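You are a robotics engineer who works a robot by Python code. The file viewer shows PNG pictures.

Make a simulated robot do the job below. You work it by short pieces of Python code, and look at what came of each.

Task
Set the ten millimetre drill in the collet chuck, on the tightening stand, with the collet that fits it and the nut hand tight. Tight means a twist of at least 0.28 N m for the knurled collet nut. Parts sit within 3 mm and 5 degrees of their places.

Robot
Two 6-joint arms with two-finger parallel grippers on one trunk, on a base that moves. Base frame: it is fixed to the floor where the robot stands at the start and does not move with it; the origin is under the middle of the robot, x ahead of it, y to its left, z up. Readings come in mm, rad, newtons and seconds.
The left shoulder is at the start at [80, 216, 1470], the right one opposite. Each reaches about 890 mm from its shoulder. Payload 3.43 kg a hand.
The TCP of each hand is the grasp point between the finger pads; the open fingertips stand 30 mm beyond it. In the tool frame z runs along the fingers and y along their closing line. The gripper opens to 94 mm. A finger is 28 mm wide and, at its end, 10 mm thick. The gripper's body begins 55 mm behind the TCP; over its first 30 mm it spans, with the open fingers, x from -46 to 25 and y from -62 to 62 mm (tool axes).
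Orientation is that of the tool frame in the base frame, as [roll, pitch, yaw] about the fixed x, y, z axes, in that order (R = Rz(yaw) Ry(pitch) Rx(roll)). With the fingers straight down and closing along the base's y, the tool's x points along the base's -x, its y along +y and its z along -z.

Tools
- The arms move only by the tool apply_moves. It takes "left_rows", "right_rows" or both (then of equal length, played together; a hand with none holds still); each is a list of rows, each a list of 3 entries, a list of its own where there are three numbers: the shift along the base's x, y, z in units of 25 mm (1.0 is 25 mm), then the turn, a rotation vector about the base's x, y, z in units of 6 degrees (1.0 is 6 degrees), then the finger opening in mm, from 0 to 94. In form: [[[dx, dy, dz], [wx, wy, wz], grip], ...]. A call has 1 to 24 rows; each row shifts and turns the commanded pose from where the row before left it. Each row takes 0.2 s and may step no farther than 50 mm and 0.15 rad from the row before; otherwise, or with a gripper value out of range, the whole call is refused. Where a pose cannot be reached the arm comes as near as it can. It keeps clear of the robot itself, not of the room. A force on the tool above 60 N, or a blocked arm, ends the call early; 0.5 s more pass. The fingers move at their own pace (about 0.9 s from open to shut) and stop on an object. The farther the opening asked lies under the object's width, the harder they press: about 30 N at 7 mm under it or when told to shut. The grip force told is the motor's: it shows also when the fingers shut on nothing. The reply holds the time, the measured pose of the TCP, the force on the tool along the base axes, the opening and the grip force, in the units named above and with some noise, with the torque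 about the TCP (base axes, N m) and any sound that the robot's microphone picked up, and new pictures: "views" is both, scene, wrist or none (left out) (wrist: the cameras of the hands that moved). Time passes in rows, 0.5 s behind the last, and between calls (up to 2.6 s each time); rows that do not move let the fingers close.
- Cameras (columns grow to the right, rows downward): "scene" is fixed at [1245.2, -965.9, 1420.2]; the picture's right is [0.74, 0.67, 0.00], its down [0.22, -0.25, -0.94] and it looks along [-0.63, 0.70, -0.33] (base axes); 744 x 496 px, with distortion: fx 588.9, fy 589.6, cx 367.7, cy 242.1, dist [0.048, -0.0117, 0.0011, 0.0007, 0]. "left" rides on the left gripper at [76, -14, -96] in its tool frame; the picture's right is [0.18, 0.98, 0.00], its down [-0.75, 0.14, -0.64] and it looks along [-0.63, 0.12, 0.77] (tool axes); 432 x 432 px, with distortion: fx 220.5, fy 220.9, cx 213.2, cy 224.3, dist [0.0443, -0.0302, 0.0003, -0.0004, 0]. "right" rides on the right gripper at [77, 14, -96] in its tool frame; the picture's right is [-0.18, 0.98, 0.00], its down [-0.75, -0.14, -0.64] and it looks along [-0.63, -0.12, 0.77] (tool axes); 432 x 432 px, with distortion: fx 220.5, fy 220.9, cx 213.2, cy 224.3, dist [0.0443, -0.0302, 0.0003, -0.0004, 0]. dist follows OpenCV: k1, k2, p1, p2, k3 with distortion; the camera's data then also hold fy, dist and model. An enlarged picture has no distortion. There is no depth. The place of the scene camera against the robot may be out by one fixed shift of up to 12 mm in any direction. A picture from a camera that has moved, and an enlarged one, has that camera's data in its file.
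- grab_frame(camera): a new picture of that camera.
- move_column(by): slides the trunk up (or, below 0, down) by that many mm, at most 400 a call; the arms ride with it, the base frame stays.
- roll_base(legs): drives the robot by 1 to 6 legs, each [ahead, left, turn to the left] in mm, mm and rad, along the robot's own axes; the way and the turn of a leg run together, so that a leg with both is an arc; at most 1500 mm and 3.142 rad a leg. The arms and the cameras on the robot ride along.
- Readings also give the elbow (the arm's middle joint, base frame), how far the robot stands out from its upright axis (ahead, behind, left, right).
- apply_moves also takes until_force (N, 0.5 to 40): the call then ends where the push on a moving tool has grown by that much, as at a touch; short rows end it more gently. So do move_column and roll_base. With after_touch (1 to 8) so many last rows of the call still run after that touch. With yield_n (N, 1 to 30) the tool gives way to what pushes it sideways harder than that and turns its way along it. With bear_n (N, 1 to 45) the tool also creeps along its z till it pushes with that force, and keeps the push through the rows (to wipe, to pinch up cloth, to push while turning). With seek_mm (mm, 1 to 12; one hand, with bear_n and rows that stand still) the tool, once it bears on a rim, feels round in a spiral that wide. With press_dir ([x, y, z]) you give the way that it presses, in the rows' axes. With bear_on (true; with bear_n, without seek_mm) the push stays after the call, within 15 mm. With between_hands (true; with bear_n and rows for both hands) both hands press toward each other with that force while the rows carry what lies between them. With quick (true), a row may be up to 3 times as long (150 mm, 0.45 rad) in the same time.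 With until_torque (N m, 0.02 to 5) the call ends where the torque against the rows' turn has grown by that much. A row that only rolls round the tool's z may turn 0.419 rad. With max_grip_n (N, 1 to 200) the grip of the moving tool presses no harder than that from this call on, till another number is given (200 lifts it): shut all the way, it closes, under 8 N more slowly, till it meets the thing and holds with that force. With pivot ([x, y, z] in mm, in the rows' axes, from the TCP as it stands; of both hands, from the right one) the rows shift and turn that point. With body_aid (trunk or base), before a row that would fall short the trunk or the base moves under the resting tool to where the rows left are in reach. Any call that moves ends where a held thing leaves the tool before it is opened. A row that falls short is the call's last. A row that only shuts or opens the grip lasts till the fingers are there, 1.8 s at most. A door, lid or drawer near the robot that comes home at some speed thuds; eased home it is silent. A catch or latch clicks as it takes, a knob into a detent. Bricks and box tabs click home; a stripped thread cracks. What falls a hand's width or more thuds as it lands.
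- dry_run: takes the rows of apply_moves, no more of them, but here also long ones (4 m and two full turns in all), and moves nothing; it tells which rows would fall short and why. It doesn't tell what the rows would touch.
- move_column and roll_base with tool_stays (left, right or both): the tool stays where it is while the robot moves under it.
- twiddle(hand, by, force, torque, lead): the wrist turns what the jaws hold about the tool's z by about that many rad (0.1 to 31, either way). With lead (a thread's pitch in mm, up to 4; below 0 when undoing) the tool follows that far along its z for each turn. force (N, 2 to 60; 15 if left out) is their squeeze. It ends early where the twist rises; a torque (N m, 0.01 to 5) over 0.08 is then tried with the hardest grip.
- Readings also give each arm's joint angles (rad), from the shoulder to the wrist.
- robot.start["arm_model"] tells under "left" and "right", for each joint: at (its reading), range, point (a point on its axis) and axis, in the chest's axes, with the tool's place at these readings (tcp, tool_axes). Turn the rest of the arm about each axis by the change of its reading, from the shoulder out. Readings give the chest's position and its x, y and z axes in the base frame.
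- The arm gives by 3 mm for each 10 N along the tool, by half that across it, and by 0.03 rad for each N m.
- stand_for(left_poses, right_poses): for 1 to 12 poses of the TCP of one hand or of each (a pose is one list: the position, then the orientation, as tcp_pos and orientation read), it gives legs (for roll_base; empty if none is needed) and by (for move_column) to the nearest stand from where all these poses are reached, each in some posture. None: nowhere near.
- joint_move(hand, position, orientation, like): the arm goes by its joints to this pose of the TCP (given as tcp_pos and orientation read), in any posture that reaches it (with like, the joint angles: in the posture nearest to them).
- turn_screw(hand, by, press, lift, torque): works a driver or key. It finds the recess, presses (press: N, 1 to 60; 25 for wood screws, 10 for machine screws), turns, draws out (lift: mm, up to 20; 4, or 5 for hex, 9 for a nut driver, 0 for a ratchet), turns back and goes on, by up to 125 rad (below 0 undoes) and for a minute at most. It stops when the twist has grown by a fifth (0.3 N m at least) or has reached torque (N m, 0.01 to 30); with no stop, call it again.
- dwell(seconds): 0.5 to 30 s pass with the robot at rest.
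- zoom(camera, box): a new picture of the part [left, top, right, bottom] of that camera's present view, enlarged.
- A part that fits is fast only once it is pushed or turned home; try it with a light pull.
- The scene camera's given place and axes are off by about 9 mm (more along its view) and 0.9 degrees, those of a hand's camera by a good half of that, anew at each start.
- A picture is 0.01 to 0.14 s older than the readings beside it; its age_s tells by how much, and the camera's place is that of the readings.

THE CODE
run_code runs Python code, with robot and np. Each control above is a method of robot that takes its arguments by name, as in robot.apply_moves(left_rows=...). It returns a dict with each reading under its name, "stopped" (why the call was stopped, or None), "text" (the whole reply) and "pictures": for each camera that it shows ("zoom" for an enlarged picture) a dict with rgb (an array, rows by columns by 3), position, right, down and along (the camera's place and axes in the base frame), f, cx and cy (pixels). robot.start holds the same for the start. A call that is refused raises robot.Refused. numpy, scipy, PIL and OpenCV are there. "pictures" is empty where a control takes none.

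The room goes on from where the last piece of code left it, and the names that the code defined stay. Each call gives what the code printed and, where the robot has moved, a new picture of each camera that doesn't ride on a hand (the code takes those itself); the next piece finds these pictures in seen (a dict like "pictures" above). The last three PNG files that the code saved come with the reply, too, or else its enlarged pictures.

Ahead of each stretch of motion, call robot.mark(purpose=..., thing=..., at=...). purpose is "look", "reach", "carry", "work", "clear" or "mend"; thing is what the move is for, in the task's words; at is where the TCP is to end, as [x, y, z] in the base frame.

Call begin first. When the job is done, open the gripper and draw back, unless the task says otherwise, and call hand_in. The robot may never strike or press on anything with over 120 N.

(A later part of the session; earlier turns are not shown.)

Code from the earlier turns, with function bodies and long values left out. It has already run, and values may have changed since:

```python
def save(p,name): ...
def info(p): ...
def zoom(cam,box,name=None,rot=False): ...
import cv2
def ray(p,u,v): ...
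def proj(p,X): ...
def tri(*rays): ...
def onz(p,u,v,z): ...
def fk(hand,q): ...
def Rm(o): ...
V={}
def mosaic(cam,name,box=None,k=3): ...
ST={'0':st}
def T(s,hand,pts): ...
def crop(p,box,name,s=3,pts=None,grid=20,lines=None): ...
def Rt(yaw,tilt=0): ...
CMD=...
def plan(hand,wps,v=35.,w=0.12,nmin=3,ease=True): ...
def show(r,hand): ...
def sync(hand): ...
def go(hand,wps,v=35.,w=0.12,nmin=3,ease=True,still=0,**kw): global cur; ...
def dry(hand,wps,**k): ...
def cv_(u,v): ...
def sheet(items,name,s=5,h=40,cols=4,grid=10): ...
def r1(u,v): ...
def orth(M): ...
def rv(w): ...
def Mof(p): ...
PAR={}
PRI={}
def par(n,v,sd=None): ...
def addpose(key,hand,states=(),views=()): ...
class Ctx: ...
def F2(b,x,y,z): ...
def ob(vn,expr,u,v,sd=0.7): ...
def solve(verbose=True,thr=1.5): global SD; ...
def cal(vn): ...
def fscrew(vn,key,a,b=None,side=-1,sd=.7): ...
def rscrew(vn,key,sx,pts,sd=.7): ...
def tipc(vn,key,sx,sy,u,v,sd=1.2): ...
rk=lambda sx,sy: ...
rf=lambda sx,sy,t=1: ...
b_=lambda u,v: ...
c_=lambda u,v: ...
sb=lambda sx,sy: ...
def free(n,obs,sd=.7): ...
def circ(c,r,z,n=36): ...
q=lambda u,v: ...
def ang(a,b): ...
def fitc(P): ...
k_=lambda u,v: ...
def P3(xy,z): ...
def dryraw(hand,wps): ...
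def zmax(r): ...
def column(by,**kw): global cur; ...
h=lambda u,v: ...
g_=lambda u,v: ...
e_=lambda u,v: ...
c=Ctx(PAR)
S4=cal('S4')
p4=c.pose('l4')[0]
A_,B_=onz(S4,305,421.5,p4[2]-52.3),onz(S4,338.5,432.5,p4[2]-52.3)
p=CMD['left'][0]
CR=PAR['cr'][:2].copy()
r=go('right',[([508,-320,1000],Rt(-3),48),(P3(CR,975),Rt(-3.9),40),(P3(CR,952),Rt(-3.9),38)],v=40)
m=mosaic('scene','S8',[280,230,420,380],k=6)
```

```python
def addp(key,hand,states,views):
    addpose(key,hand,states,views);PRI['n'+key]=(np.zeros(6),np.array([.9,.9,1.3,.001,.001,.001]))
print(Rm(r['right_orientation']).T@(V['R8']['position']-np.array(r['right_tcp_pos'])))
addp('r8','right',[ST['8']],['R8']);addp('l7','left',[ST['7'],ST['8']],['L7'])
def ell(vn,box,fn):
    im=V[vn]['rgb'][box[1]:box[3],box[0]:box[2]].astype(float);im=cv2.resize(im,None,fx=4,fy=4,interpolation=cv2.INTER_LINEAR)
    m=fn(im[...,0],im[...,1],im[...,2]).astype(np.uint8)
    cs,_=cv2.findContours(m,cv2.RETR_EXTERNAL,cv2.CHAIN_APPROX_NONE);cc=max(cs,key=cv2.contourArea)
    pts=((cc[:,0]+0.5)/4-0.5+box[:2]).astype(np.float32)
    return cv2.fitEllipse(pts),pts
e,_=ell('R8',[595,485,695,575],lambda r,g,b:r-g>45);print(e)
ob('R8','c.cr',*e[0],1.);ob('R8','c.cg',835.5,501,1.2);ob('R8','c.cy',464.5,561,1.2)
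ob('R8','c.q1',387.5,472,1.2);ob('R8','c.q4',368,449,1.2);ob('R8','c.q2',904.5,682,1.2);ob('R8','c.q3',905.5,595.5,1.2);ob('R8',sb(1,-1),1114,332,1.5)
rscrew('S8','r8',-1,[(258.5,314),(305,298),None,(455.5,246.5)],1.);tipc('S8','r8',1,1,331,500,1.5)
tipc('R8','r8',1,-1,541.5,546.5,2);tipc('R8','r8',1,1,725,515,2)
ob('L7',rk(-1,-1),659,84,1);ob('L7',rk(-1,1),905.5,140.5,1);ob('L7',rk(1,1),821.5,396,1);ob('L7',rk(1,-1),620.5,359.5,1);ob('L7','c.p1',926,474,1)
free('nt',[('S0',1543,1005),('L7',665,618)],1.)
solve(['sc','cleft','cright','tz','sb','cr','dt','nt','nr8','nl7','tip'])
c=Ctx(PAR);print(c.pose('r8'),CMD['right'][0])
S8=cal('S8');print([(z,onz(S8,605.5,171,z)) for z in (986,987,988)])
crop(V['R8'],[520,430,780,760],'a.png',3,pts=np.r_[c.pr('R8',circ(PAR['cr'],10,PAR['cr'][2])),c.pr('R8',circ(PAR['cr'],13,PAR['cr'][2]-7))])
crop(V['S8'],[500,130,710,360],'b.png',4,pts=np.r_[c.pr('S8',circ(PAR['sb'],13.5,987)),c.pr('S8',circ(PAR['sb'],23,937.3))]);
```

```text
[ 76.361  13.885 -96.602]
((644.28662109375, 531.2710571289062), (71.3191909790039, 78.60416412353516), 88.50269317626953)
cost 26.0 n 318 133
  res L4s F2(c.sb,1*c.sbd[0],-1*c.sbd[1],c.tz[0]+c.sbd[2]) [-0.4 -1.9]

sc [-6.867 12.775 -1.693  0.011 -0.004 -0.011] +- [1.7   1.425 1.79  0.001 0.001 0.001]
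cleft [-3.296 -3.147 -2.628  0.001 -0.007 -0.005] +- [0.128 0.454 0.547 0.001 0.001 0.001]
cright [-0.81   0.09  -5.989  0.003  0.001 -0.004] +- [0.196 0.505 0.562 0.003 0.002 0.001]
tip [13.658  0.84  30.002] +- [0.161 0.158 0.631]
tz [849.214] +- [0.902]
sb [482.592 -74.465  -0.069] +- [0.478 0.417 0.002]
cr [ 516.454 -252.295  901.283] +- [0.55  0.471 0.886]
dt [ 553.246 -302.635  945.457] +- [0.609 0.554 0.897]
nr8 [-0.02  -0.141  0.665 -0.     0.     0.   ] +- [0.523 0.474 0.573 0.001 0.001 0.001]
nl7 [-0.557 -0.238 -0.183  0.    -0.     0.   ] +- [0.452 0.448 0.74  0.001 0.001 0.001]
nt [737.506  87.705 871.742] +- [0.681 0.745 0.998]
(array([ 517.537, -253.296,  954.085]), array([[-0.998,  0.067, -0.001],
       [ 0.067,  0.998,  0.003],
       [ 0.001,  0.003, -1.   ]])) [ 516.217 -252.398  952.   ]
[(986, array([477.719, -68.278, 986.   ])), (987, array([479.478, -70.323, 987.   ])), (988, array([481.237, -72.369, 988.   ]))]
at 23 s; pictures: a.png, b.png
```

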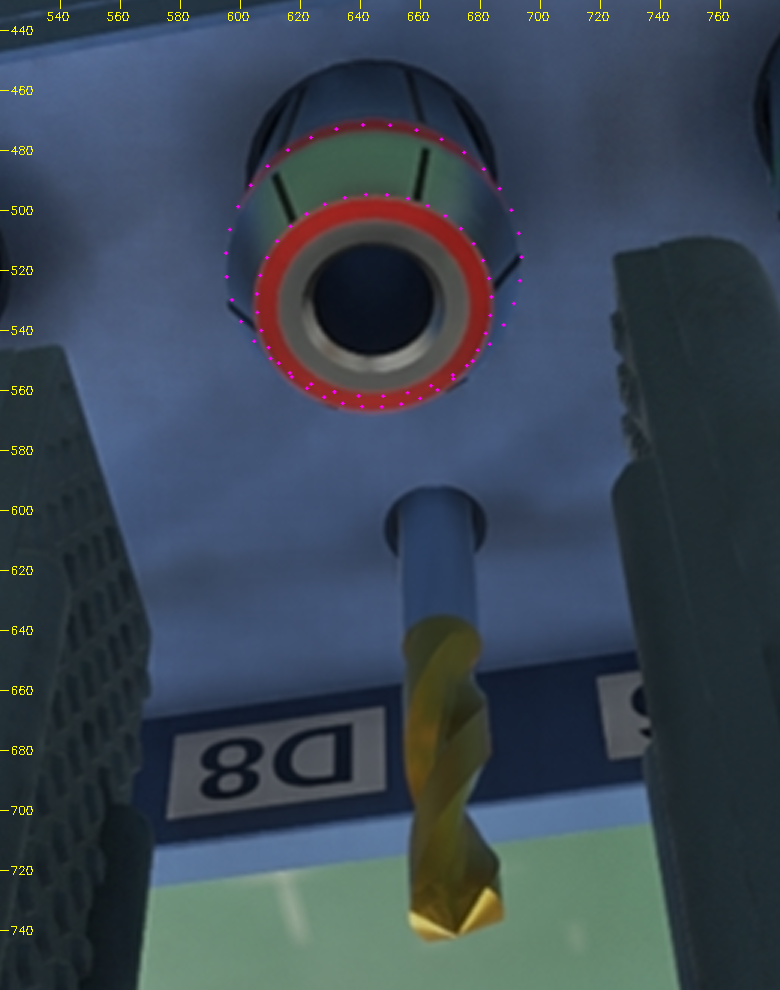

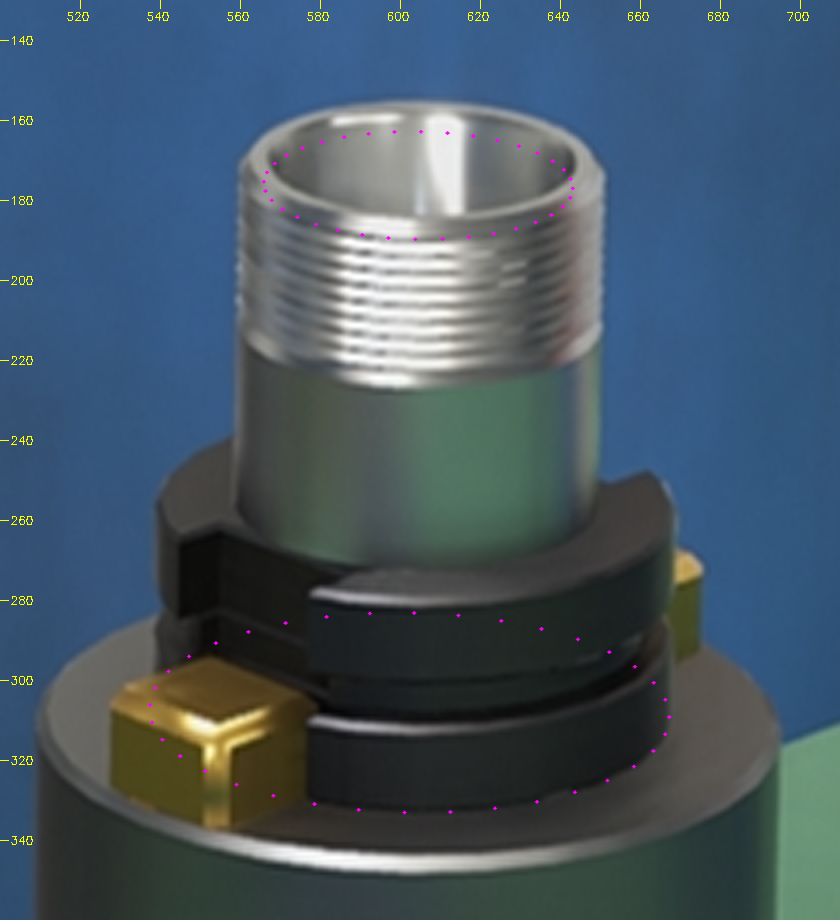

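```python
CMD['right'][0]=c.pose('r8')[0].copy();CMD['left'][0]=c.pose('l7')[0].copy()
CR=PAR['cr'][:2].copy();SP=PAR['sb'][:2].copy()
r=go('right',[(P3(CR,918.5),Rt(-3.9),36)],v=12)
r=go('right',[(P3(CR,918.5),None,21)],nmin=1,still=1)
ST['9']=r
m=mosaic('right','R9',[140,130,284,274],k=6);save(m,'a.png')
m=mosaic('scene','S9',[300,312,362,353],k=12);save(m,'b.png')
```

```text
t 24.6 stop None | right [516.1, -252.0, 918.4] yaw,ry,rx [-3.76  0.05  0.09] F [-0.2, 0.4, 0.2] M [0.0, -0.01, 0.0] grip 36.3 0.0 chest [0.4, -0.6, 1507.4]
   > right joints allow a turn about the tool's z of: [2.967, -2.967]
t 26.1 stop None | right [515.8, -252.3, 918.2] yaw,ry,rx [-3.76  0.05  0.09] F [-0.2, 0.3, 0.0] M [-0.02, 0.01, -0.01] grip 24.8 14.4 chest [0.1, -0.9, 1507.2]
   > left_mean force: [0.09, 0.08, -0.03]
   > right_mean force: [-0.09, -0.16, -0.06]
   > right joints allow a turn about the tool's z of: [2.967, -2.967]
at 26 s; pictures: scene, a.png, b.png
```

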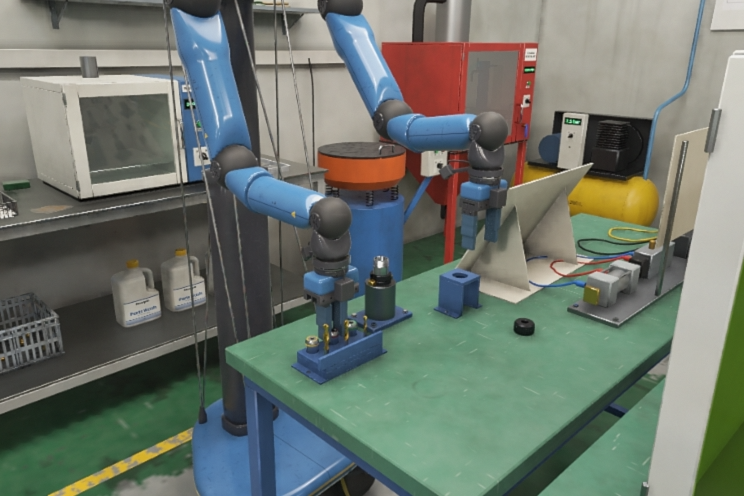

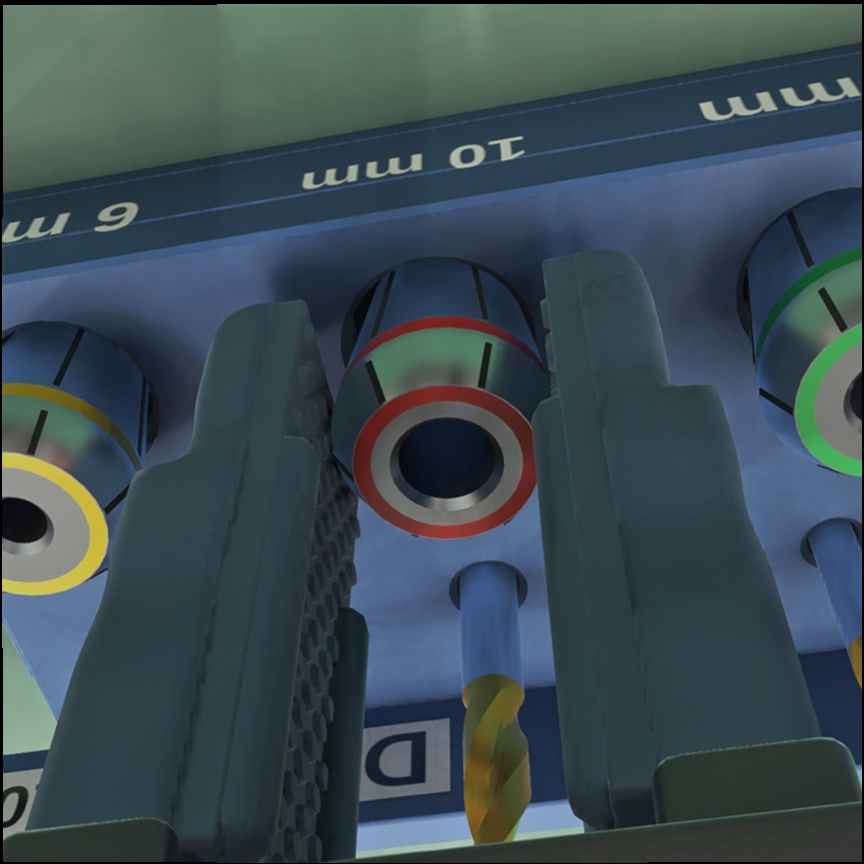

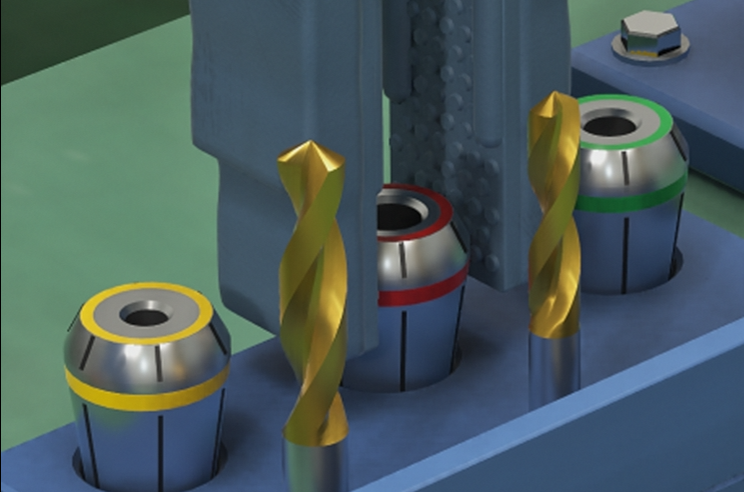

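```python
robot.mark(purpose='carry',thing='10 mm collet into the chuck',at=[482.6,-74.5,1020])
wps=[(P3(CR,950),None,21),(P3(CR*0.8+SP*0.2,1015),None,21),(P3(CR*0.3+SP*0.7,1052),None,21),(P3(SP,1050),None,21)]
dry('right',wps,v=30)
r=go('right',wps,v=30)
ST['10']=r
m=mosaic('right','R10',[140,70,300,260],k=6)
m=mosaic('scene','S10',[340,190,422,300],k=9)
addp('r10','right',[r],['R10']);c=Ctx(PAR)
crop(V['R10'],[0,0,960,1140],'a.png',1.2,grid=50,pts=np.r_[c.pr('R10',circ(SP,13.5,988.9)),c.pr('R10',[eval(sb(i,j)) for i in (-1,1) for j in (-1,1)]),c.pr('R10',c.T('r10',circ([0,0],10,17)))])
crop(V['S10'],[0,0,738,990],'b.png',1.2,grid=50,pts=np.r_[c.pr('S10',circ(SP,13.5,988.9)),c.pr('S10',c.T('r10',circ([0,0],9,51)))]);
```

```text
11 every row is in reach
t 28.7 stop None | right [483.1, -74.4, 1047.1] yaw,ry,rx [-3.87  0.11  0.1 ] F [0.7, 0.3, -0.7] M [0.02, 0.02, -0.01] grip 24.8 15.1 chest [0.1, -0.7, 1507.2]
   > right joints allow a turn about the tool's z of: [2.443, -3.316]
at 29 s; pictures: scene, a.png, b.png
```

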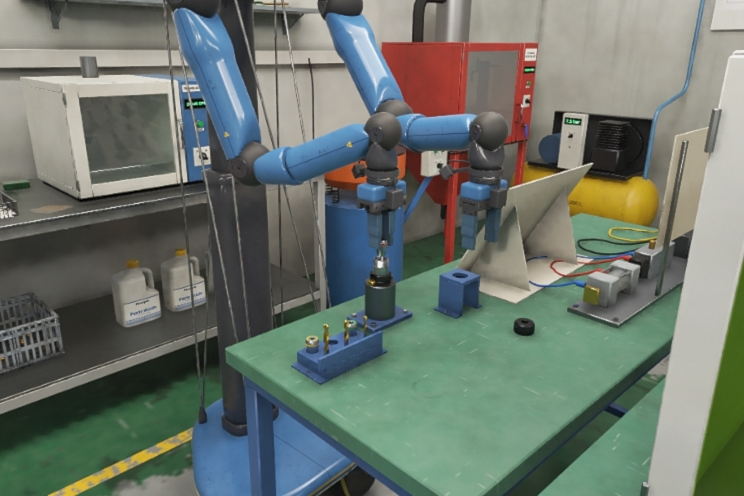

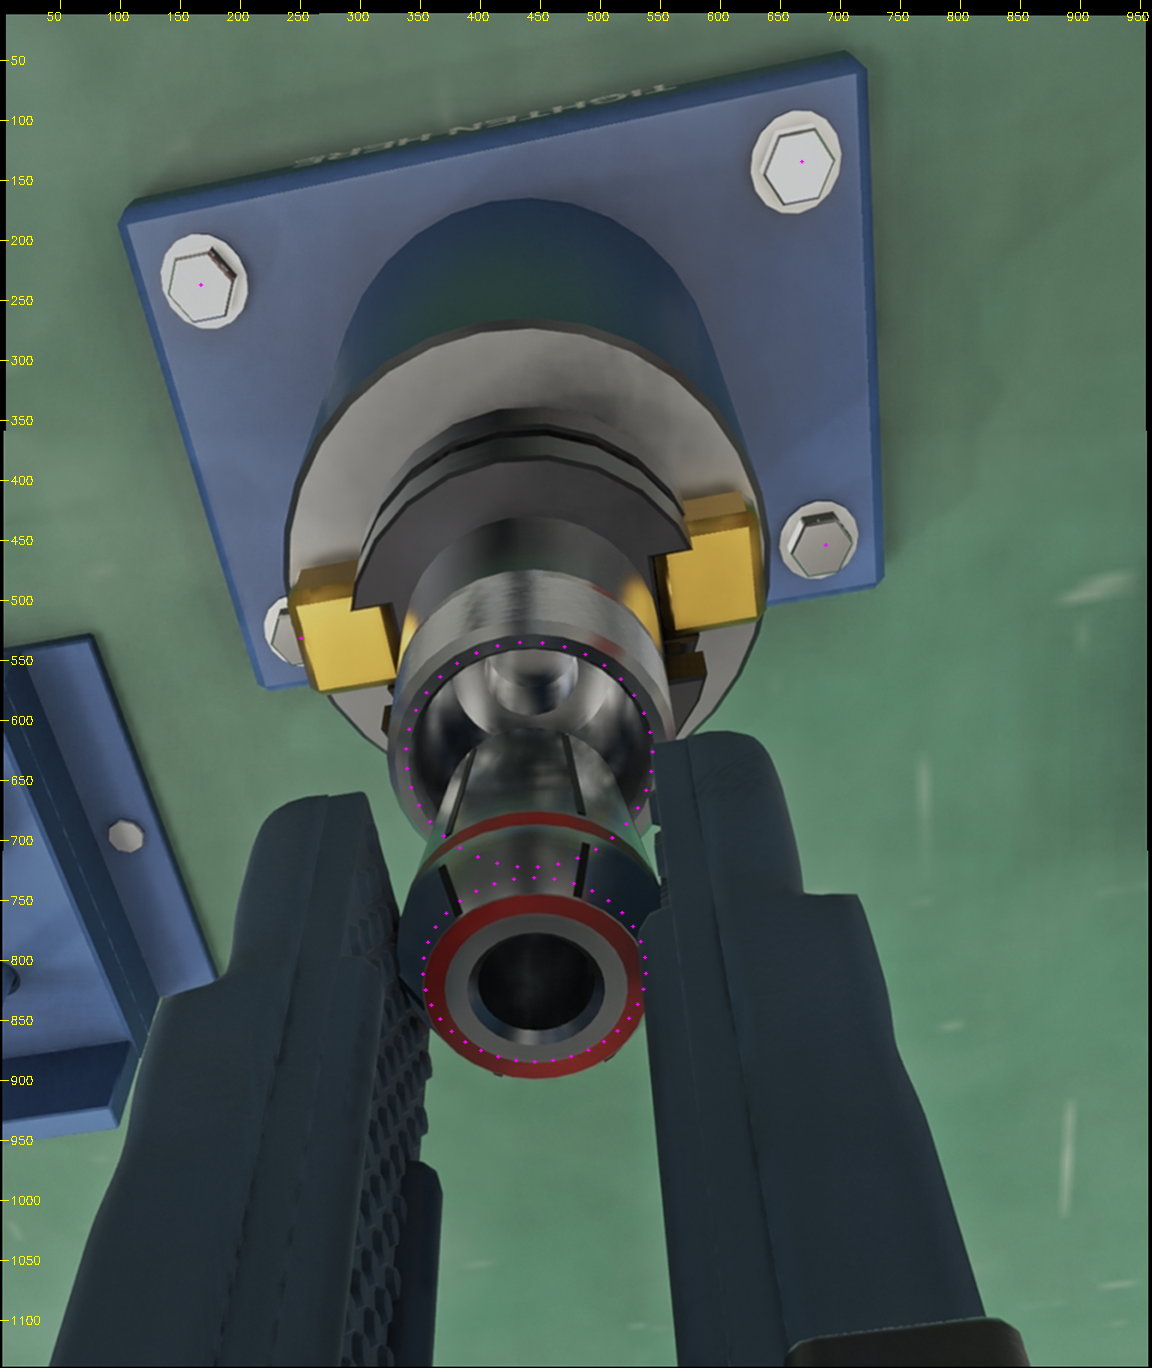

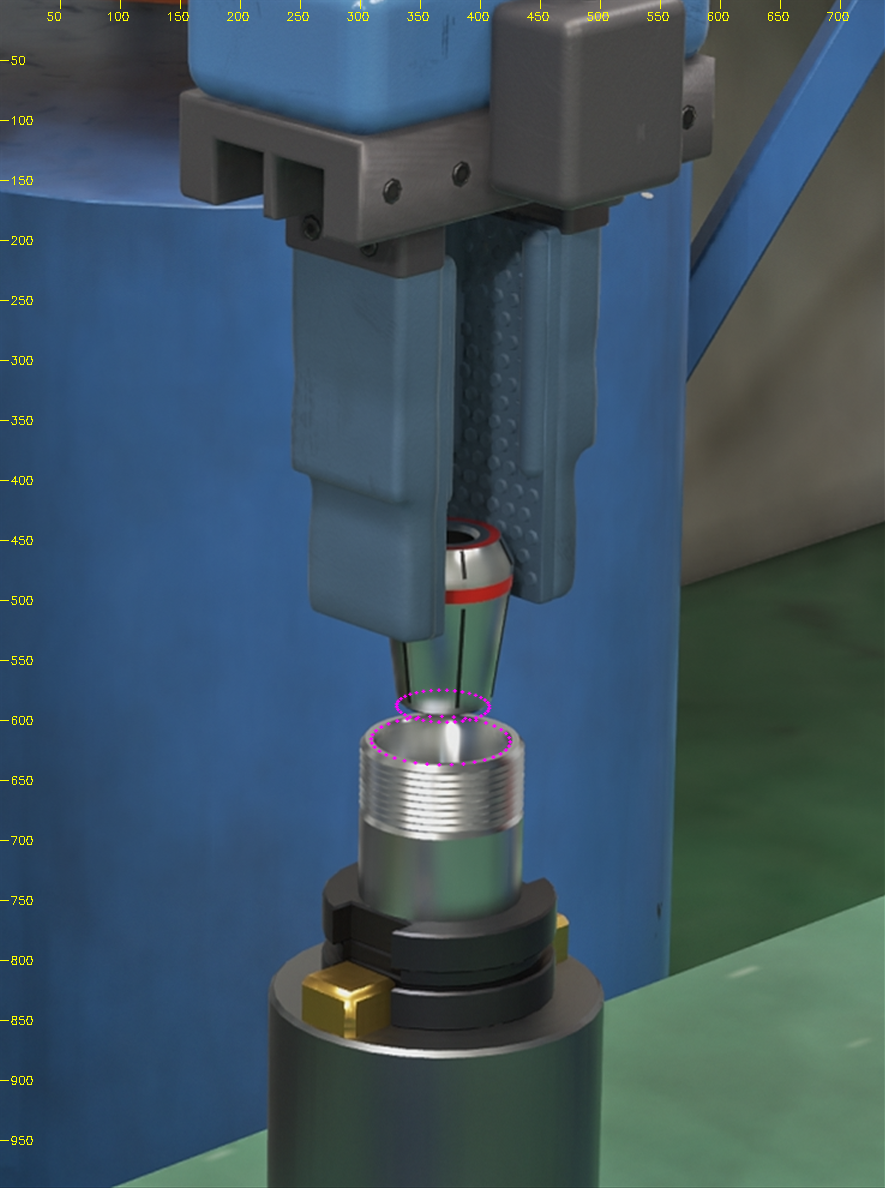

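```python
j=lambda u,v:(u/1.2,v/1.2)
ob('R10',sb(-1,-1),*j(201.5,286),1.2);ob('R10',sb(-1,1),*j(800,166.5),1.2);ob('R10',sb(1,1),*j(821.5,549.5),1.2)
rscrew('S10','r10',-1,[j(392,190),j(461,173.5),None,j(688,117)],1.2);fscrew('S10','r10',j(310.5,228),sd=1.2)
solve(['sb','nr10','dt','cright']);c=Ctx(PAR);p10=c.pose('r10')[0];print(p10)
SP=PAR['sb'][:2].copy()
CMD['right'][0][:2]=p10[:2]
tg=SP+[-0.7,0]
r=go('right',[(P3(tg,1040),None,21),(P3(tg,1019.5),None,21)],v=4.5,until_force=5)
ST['11']=r
m=mosaic('right','R11',[140,110,284,254],k=6);save(m,'a.png')
m=mosaic('scene','S11',[350,236,412,277],k=12);save(m,'b.png')
```

```text
cost 28.8 n 338 139
  res L4s F2(c.sb,1*c.sbd[0],-1*c.sbd[1],c.tz[0]+c.sbd[2]) [-0.5 -1.9]
  res R8 F2(c.sb,1*c.sbd[0],-1*c.sbd[1],c.tz[0]+c.sbd[2]) [1.2 2.5]

cright [-0.928  0.096 -6.023  0.003  0.003 -0.005] +- [0.182 0.486 0.556 0.002 0.002 0.001]
sb [482.664 -74.495  -0.07 ] +- [0.458 0.389 0.002]
dt [ 553.297 -302.666  945.325] +- [0.584 0.538 0.877]
nr10 [-0.536  0.165  0.57  -0.    -0.     0.   ] +- [0.447 0.443 0.515 0.001 0.001 0.001]
[ 482.221  -73.916 1047.427]
t 30.8 stop None | right [481.3, -76.2, 1020.0] yaw,ry,rx [-3.87  0.22  0.11] F [-1.3, -0.3, 2.8] M [-0.01, 0.05, -0.04] grip 24.8 14.7 chest [0.0, -0.9, 1507.3]
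   > right joints allow a turn about the tool's z of: [2.443, -3.316]
at 31 s; pictures: scene, a.png, b.png
```

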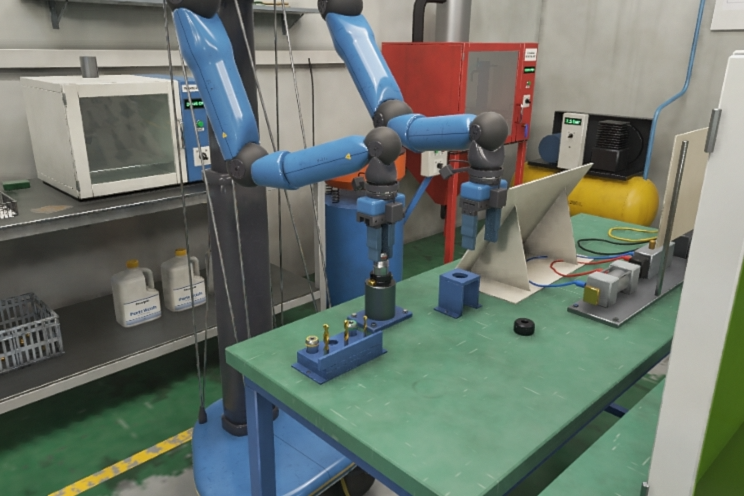

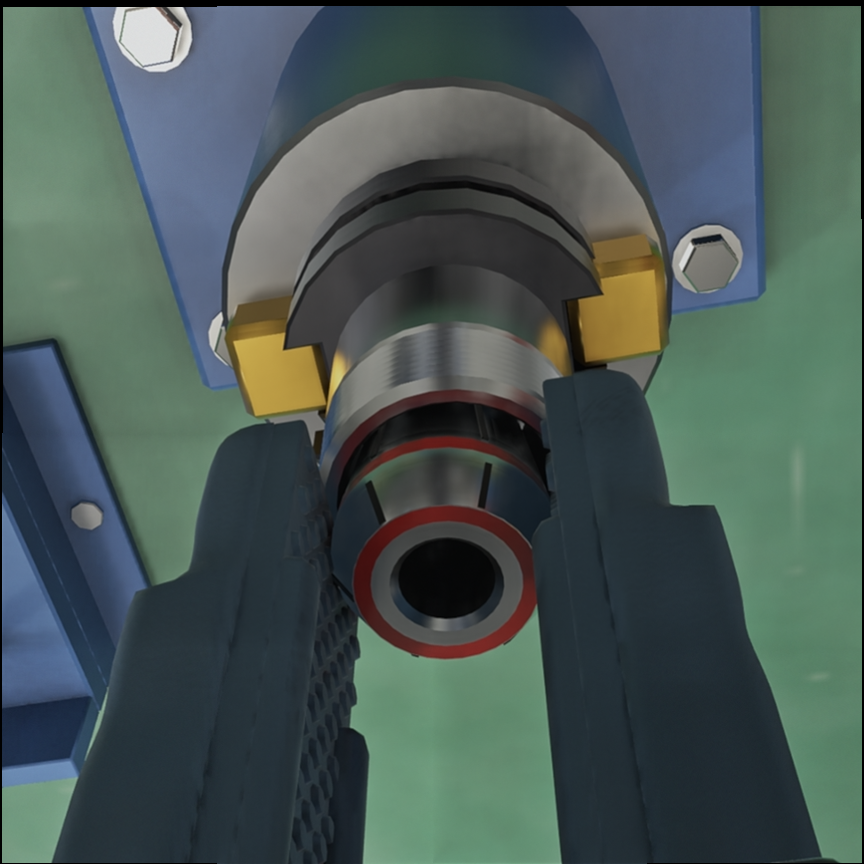

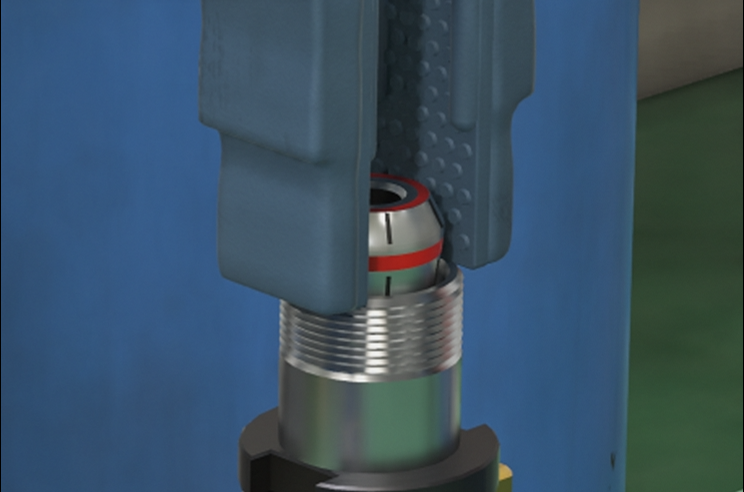

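```python
robot.mark(purpose='clear',thing='10 mm collet',at=[482,-75,1048])
r=go('right',[(CMD['right'][0],None,38)],nmin=1)
ST['12']=r
m=mosaic('right','R12',[140,110,284,254],k=6);save(m,'a.png')
m=mosaic('scene','S12',[350,236,412,277],k=12);save(m,'b.png')
```

```text
t 31.8 stop None | right [482.5, -75.2, 1018.3] yaw,ry,rx [-3.87  0.11  0.1 ] F [-0.5, 0.6, -0.2] M [0.02, -0.01, -0.02] grip 38.2 0.0 chest [0.1, -0.9, 1507.2]
   > left_mean force: [-0.19, 0.23, -0.12]
   > right_mean force: [-0.13, 0.02, 1.01]
   > right joints allow a turn about the tool's z of: [2.443, -3.316]
at 32 s; pictures: scene, a.png, b.png
```

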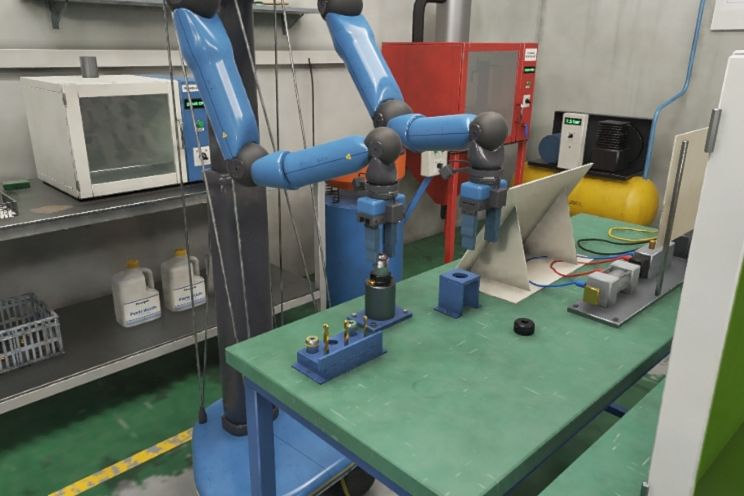

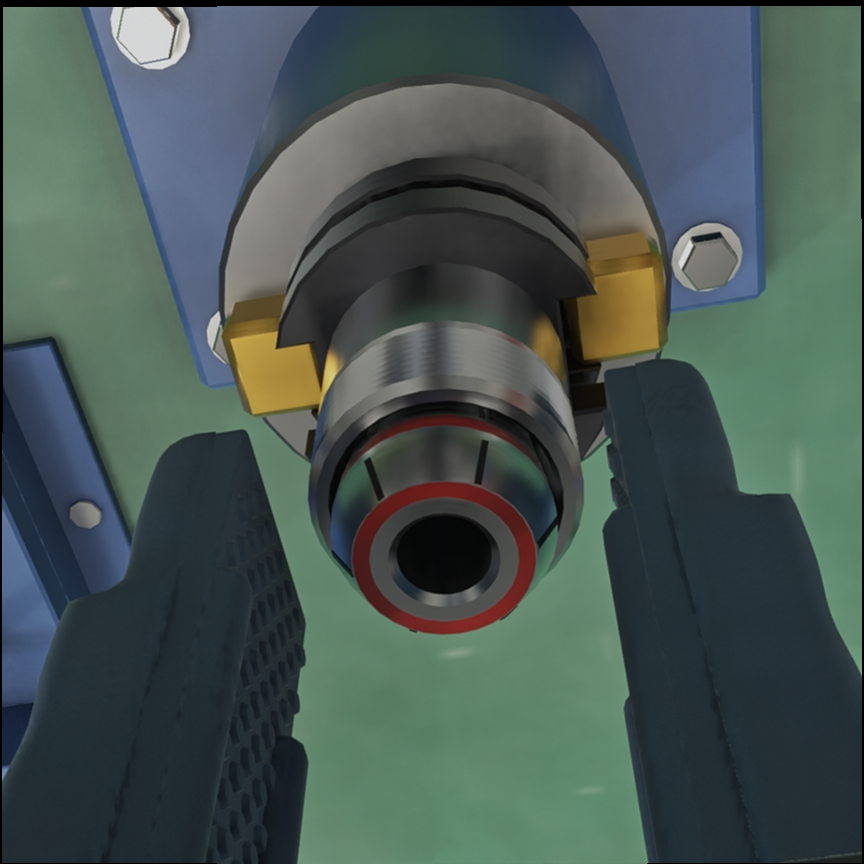

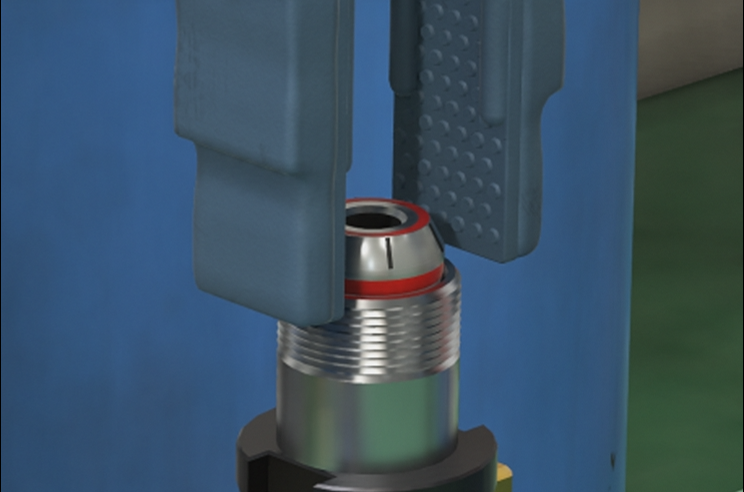

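```python
RD=Rt(-3.9,14)
GD=P3(PAR['dt'],927)-15*RD[:,2]
robot.mark(purpose='reach',thing='ten millimetre drill',at=GD.round(1).tolist())
p=CMD['right'][0]
wps=[(P3(p,1046),Rt(-3.9,0),38),([505,-150,1045],Rt(-3.9,6),34),(GD+[-6,22,68],RD,30),(GD+[0,0,46],RD,30)]
dry('right',wps,v=34)
r=go('right',wps,v=34)
ST['13']=r
m=mosaic('right','R13',[130,80,400,280],k=6)
m=mosaic('scene','S13',[280,220,404,380],k=6)
mosaic('scene','S13c',[350,236,412,277],k=12)
addp('r13','right',[r],['R13']);c=Ctx(PAR);dt=PAR['dt']
crop(V['R13'],[0,0,1620,1200],'a.png',1,grid=100,pts=np.r_[c.pr('R13',circ(dt,5,875.5,12)),c.pr('R13',[PAR[n] for n in ('dt','q1','q4','cy','cg','q2')])])
crop(V['S13'],[0,0,744,960],'b.png',1.4,grid=50,pts=np.r_[c.pr('S13',c.T('r13',[[-24.2,y,-64.2] for y in (-39.46,-21.67,39.46)]))])
crop(V['S13c'],[250,170,490,400],'c.png',4,pts=np.r_[c.pr('S13c',circ(SP,10,1000)),c.pr('S13c',circ(SP,16,987.5))]);
```

```text
10 every row is in reach
t 34.3 stop None | right [548.8, -303.9, 986.5] yaw,ry,rx [ -4.06 -14.06  -1.02] F [-0.3, -0.8, 0.1] M [0.0, -0.02, 0.02] grip 30.2 0.0 chest [0.2, -1.1, 1507.2]
   > right joints allow a turn about the tool's z of: [3.142, -2.793]
at 34 s; pictures: scene, a.png, b.png, c.png
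```

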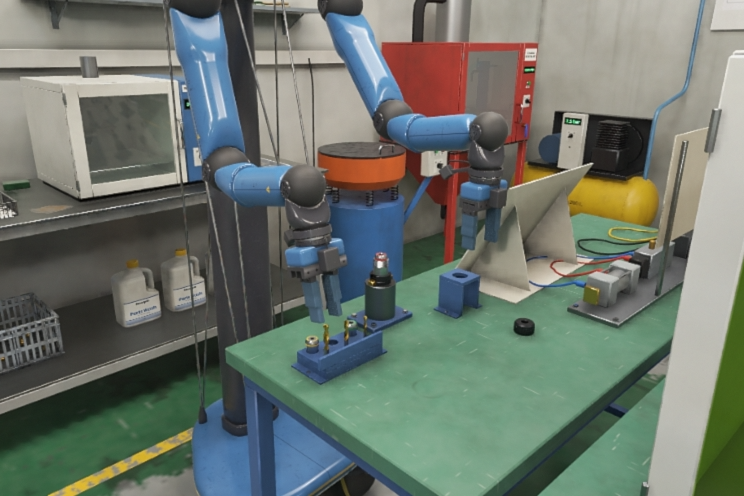

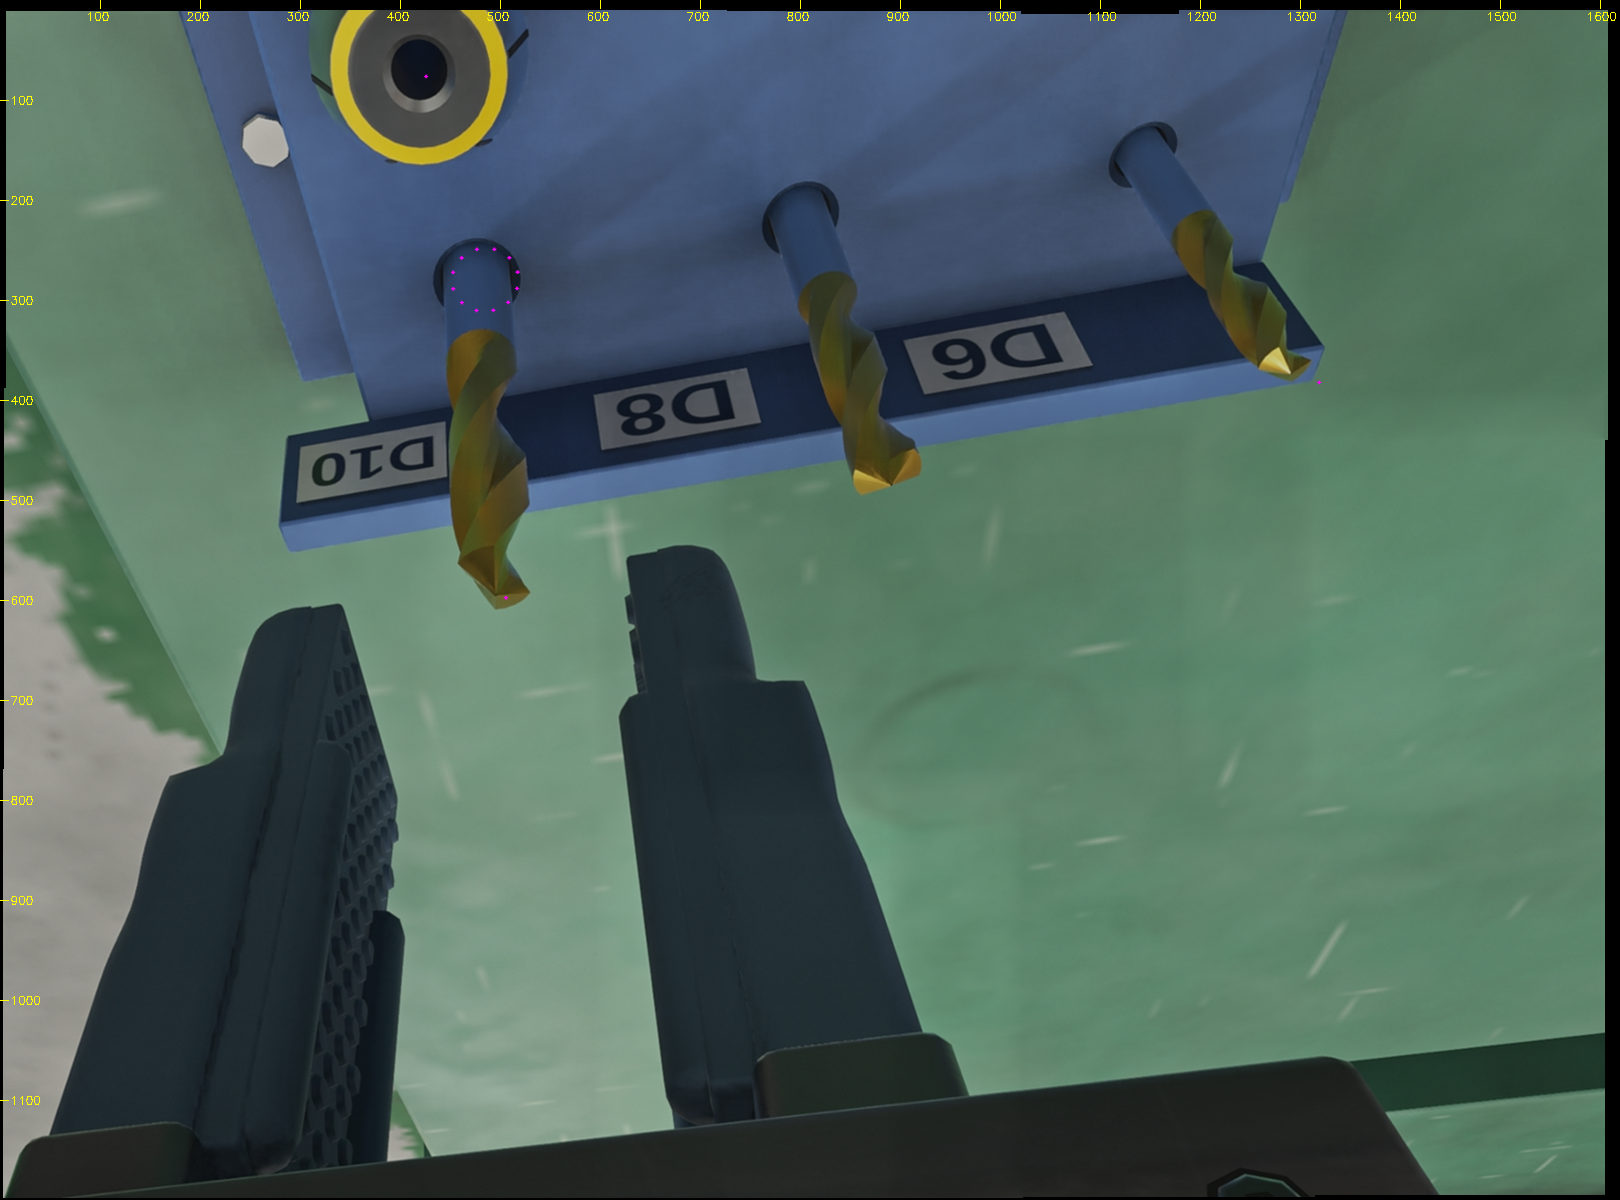

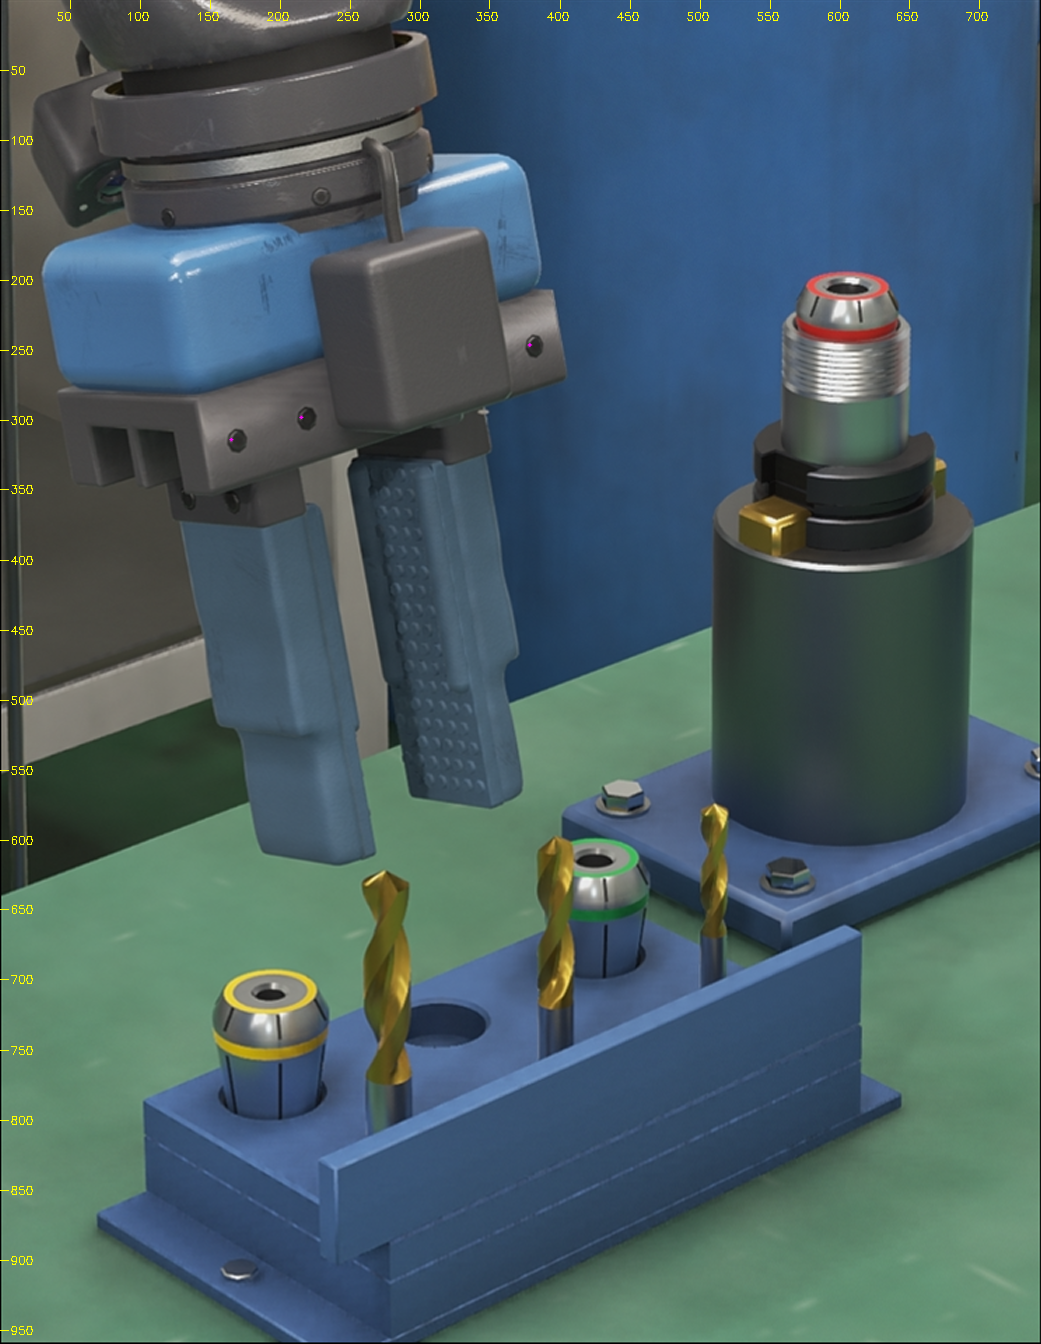

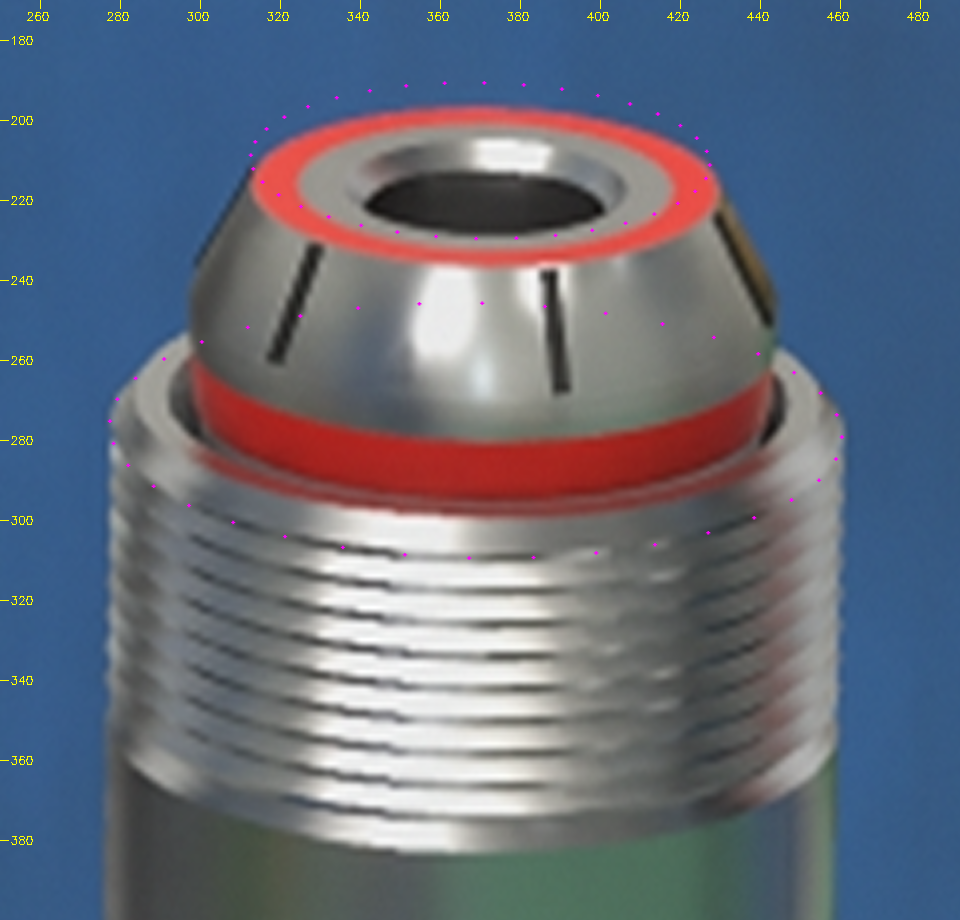

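```python
j=lambda u,v:(u/1.4,v/1.4)
rscrew('S13','r13',-1,[j(237,440),j(306.5,418),None,j(534.5,346)],1.)
ob('R13','c.cy',419,73.5,2);ob('R13','c.dt',496.5,594,2);ob('R13','c.q2',1313,381,2)
free('q5',[('S0',*e_(496,756)),('R13',289,553)],1.2)
solve(['sb','nr13','dt','cright']);c=Ctx(PAR);p13=c.pose('r13')[0];print(p13,CMD['right'][0])
CMD['right'][0]=p13.copy()
GD=P3(PAR['dt'],927)-15*RD[:,2]
r=go('right',[(GD,RD,24)],v=14)
r=go('right',[(GD,RD,0)],nmin=1,still=1,max_grip_n=25)
ST['14']=r
m=mosaic('right','R14',[140,120,284,264],k=6);save(m,'a.png')
m=mosaic('scene','S14',[285,305,367,360],k=9);save(m,'b.png')
```

```text
cost 30.0 n 360 148
  res L4s F2(c.sb,1*c.sbd[0],-1*c.sbd[1],c.tz[0]+c.sbd[2]) [-0.4 -1.9]
  res R8 F2(c.sb,1*c.sbd[0],-1*c.sbd[1],c.tz[0]+c.sbd[2]) [1.1 2.7]

cright [-0.968  0.072 -6.03   0.004  0.003 -0.005] +- [0.17  0.481 0.545 0.002 0.002 0.001]
sb [482.58  -74.548  -0.071] +- [0.439 0.372 0.002]
dt [ 553.149 -302.826  945.195] +- [0.525 0.469 0.838]
nr13 [ 0.494  0.701 -0.059 -0.     0.     0.   ] +- [0.464 0.439 0.509 0.001 0.001 0.001]
[ 548.921 -302.725  986.556] [ 549.676 -302.419  987.554]
t 35.7 stop None | right [548.8, -304.1, 940.8] yaw,ry,rx [ -3.97 -13.84  -0.86] F [0.7, 0.1, -0.2] M [-0.02, 0.0, 0.02] grip 23.1 0.1 chest [0.2, -1.0, 1507.2]
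   > right joints allow a turn about the tool's z of: [3.142, -2.793]
t 36.6 stop None | right [549.2, -301.9, 941.0] yaw,ry,rx [ -4.   -13.83  -0.99] F [0.6, -1.1, 1.4] M [-0.02, -0.02, -0.02] grip 8.9 23.0 chest [0.1, -1.0, 1507.2]
   > left_mean force: [0.06, 0.16, -0.02]
   > right_mean force: [-0.2, -0.02, 0.65]
   > right joints allow a turn about the tool's z of: [3.142, -2.793]
at 37 s; pictures: scene, a.png, b.png
```

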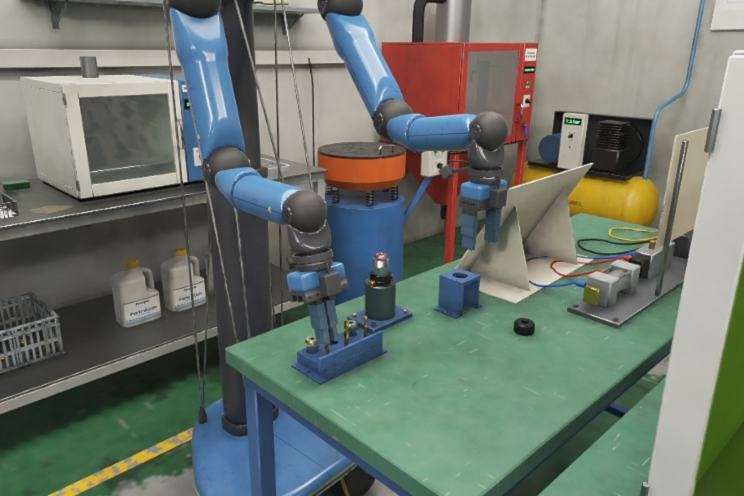

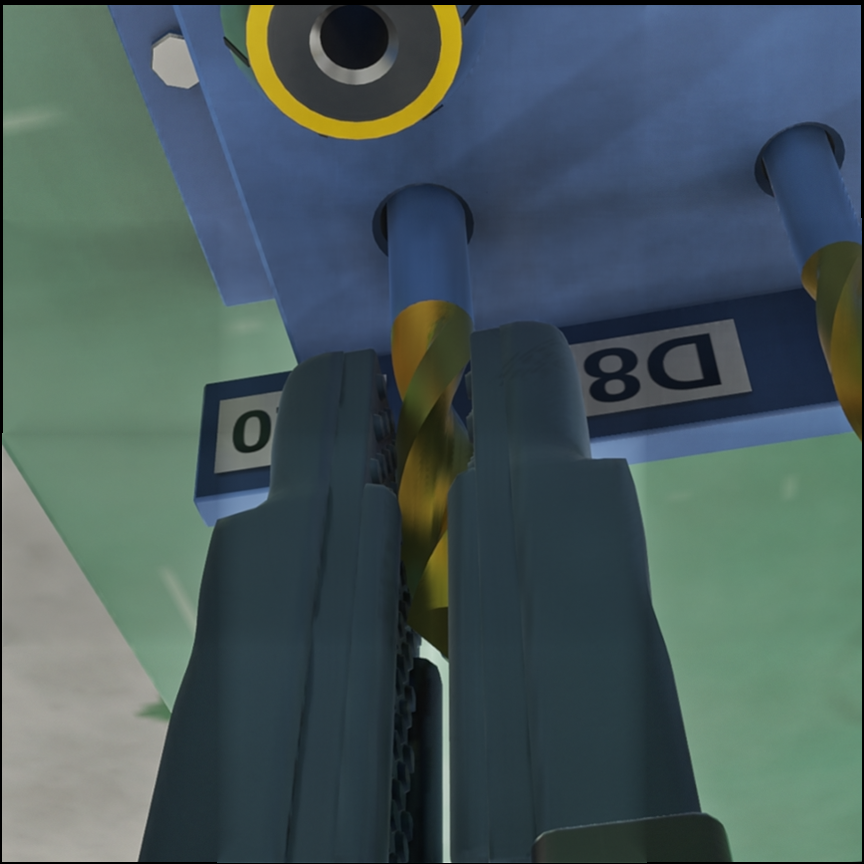

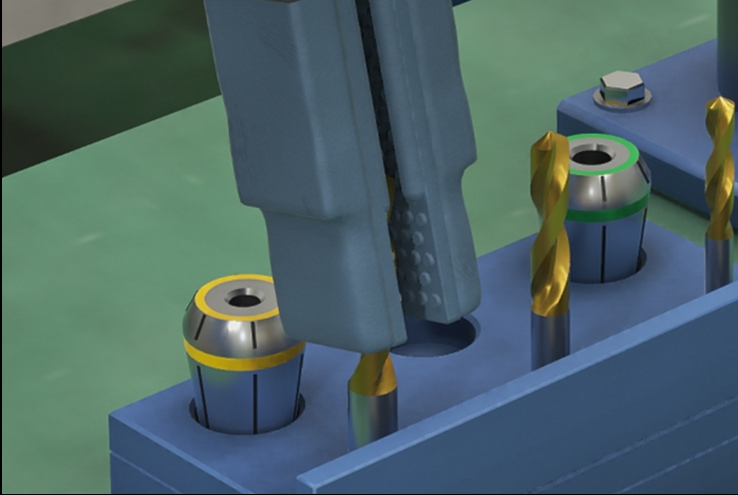

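```python
SP=PAR['sb'][:2].copy()
off=GD[:2]-PAR['dt'][:2];TD=SP+off
robot.mark(purpose='carry',thing='ten millimetre drill into the collet',at=P3(TD,1045).round(1).tolist())
wps=[(P3(GD,1000),None,0),(P3(GD[:2]*0.88+TD*0.12,1055),None,0),(P3(GD[:2]*0.35+TD*0.65,1101),None,0),(P3(TD,1100),None,0)]
dry('right',wps,v=30)
rows,_=plan('right',wps,v=30)
if 'every row' in robot.dry_run(right_rows=rows)['text']:
    r=go('right',wps,v=30)
    ST['15']=r
    m=mosaic('right','R15',[140,20,300,220],k=6)
    m=mosaic('scene','S15',[330,165,412,275],k=9)
    addp('r15','right',[r],['R15']);c=Ctx(PAR)
    crop(V['R15'],[0,0,960,1200],'a.png',1.2,grid=50,pts=np.r_[c.pr('R15',circ(SP,10,998.8)),c.pr('R15',[eval(sb(i,j)) for i in (-1,1) for j in (-1,1)])])
    crop(V['S15'],[0,0,738,990],'b.png',1.2,grid=50)
```

```text
13 every row is in reach
t 39.6 stop None | right [478.9, -72.7, 1101.7] yaw,ry,rx [ -4.   -13.83  -0.99] F [-0.9, -0.3, 0.3] M [0.02, 0.02, -0.02] grip 8.9 23.3 chest [0.1, -0.8, 1507.2]
   > right joints allow a turn about the tool's z of: [2.443, -3.316]
at 40 s; pictures: scene, a.png, b.png
```

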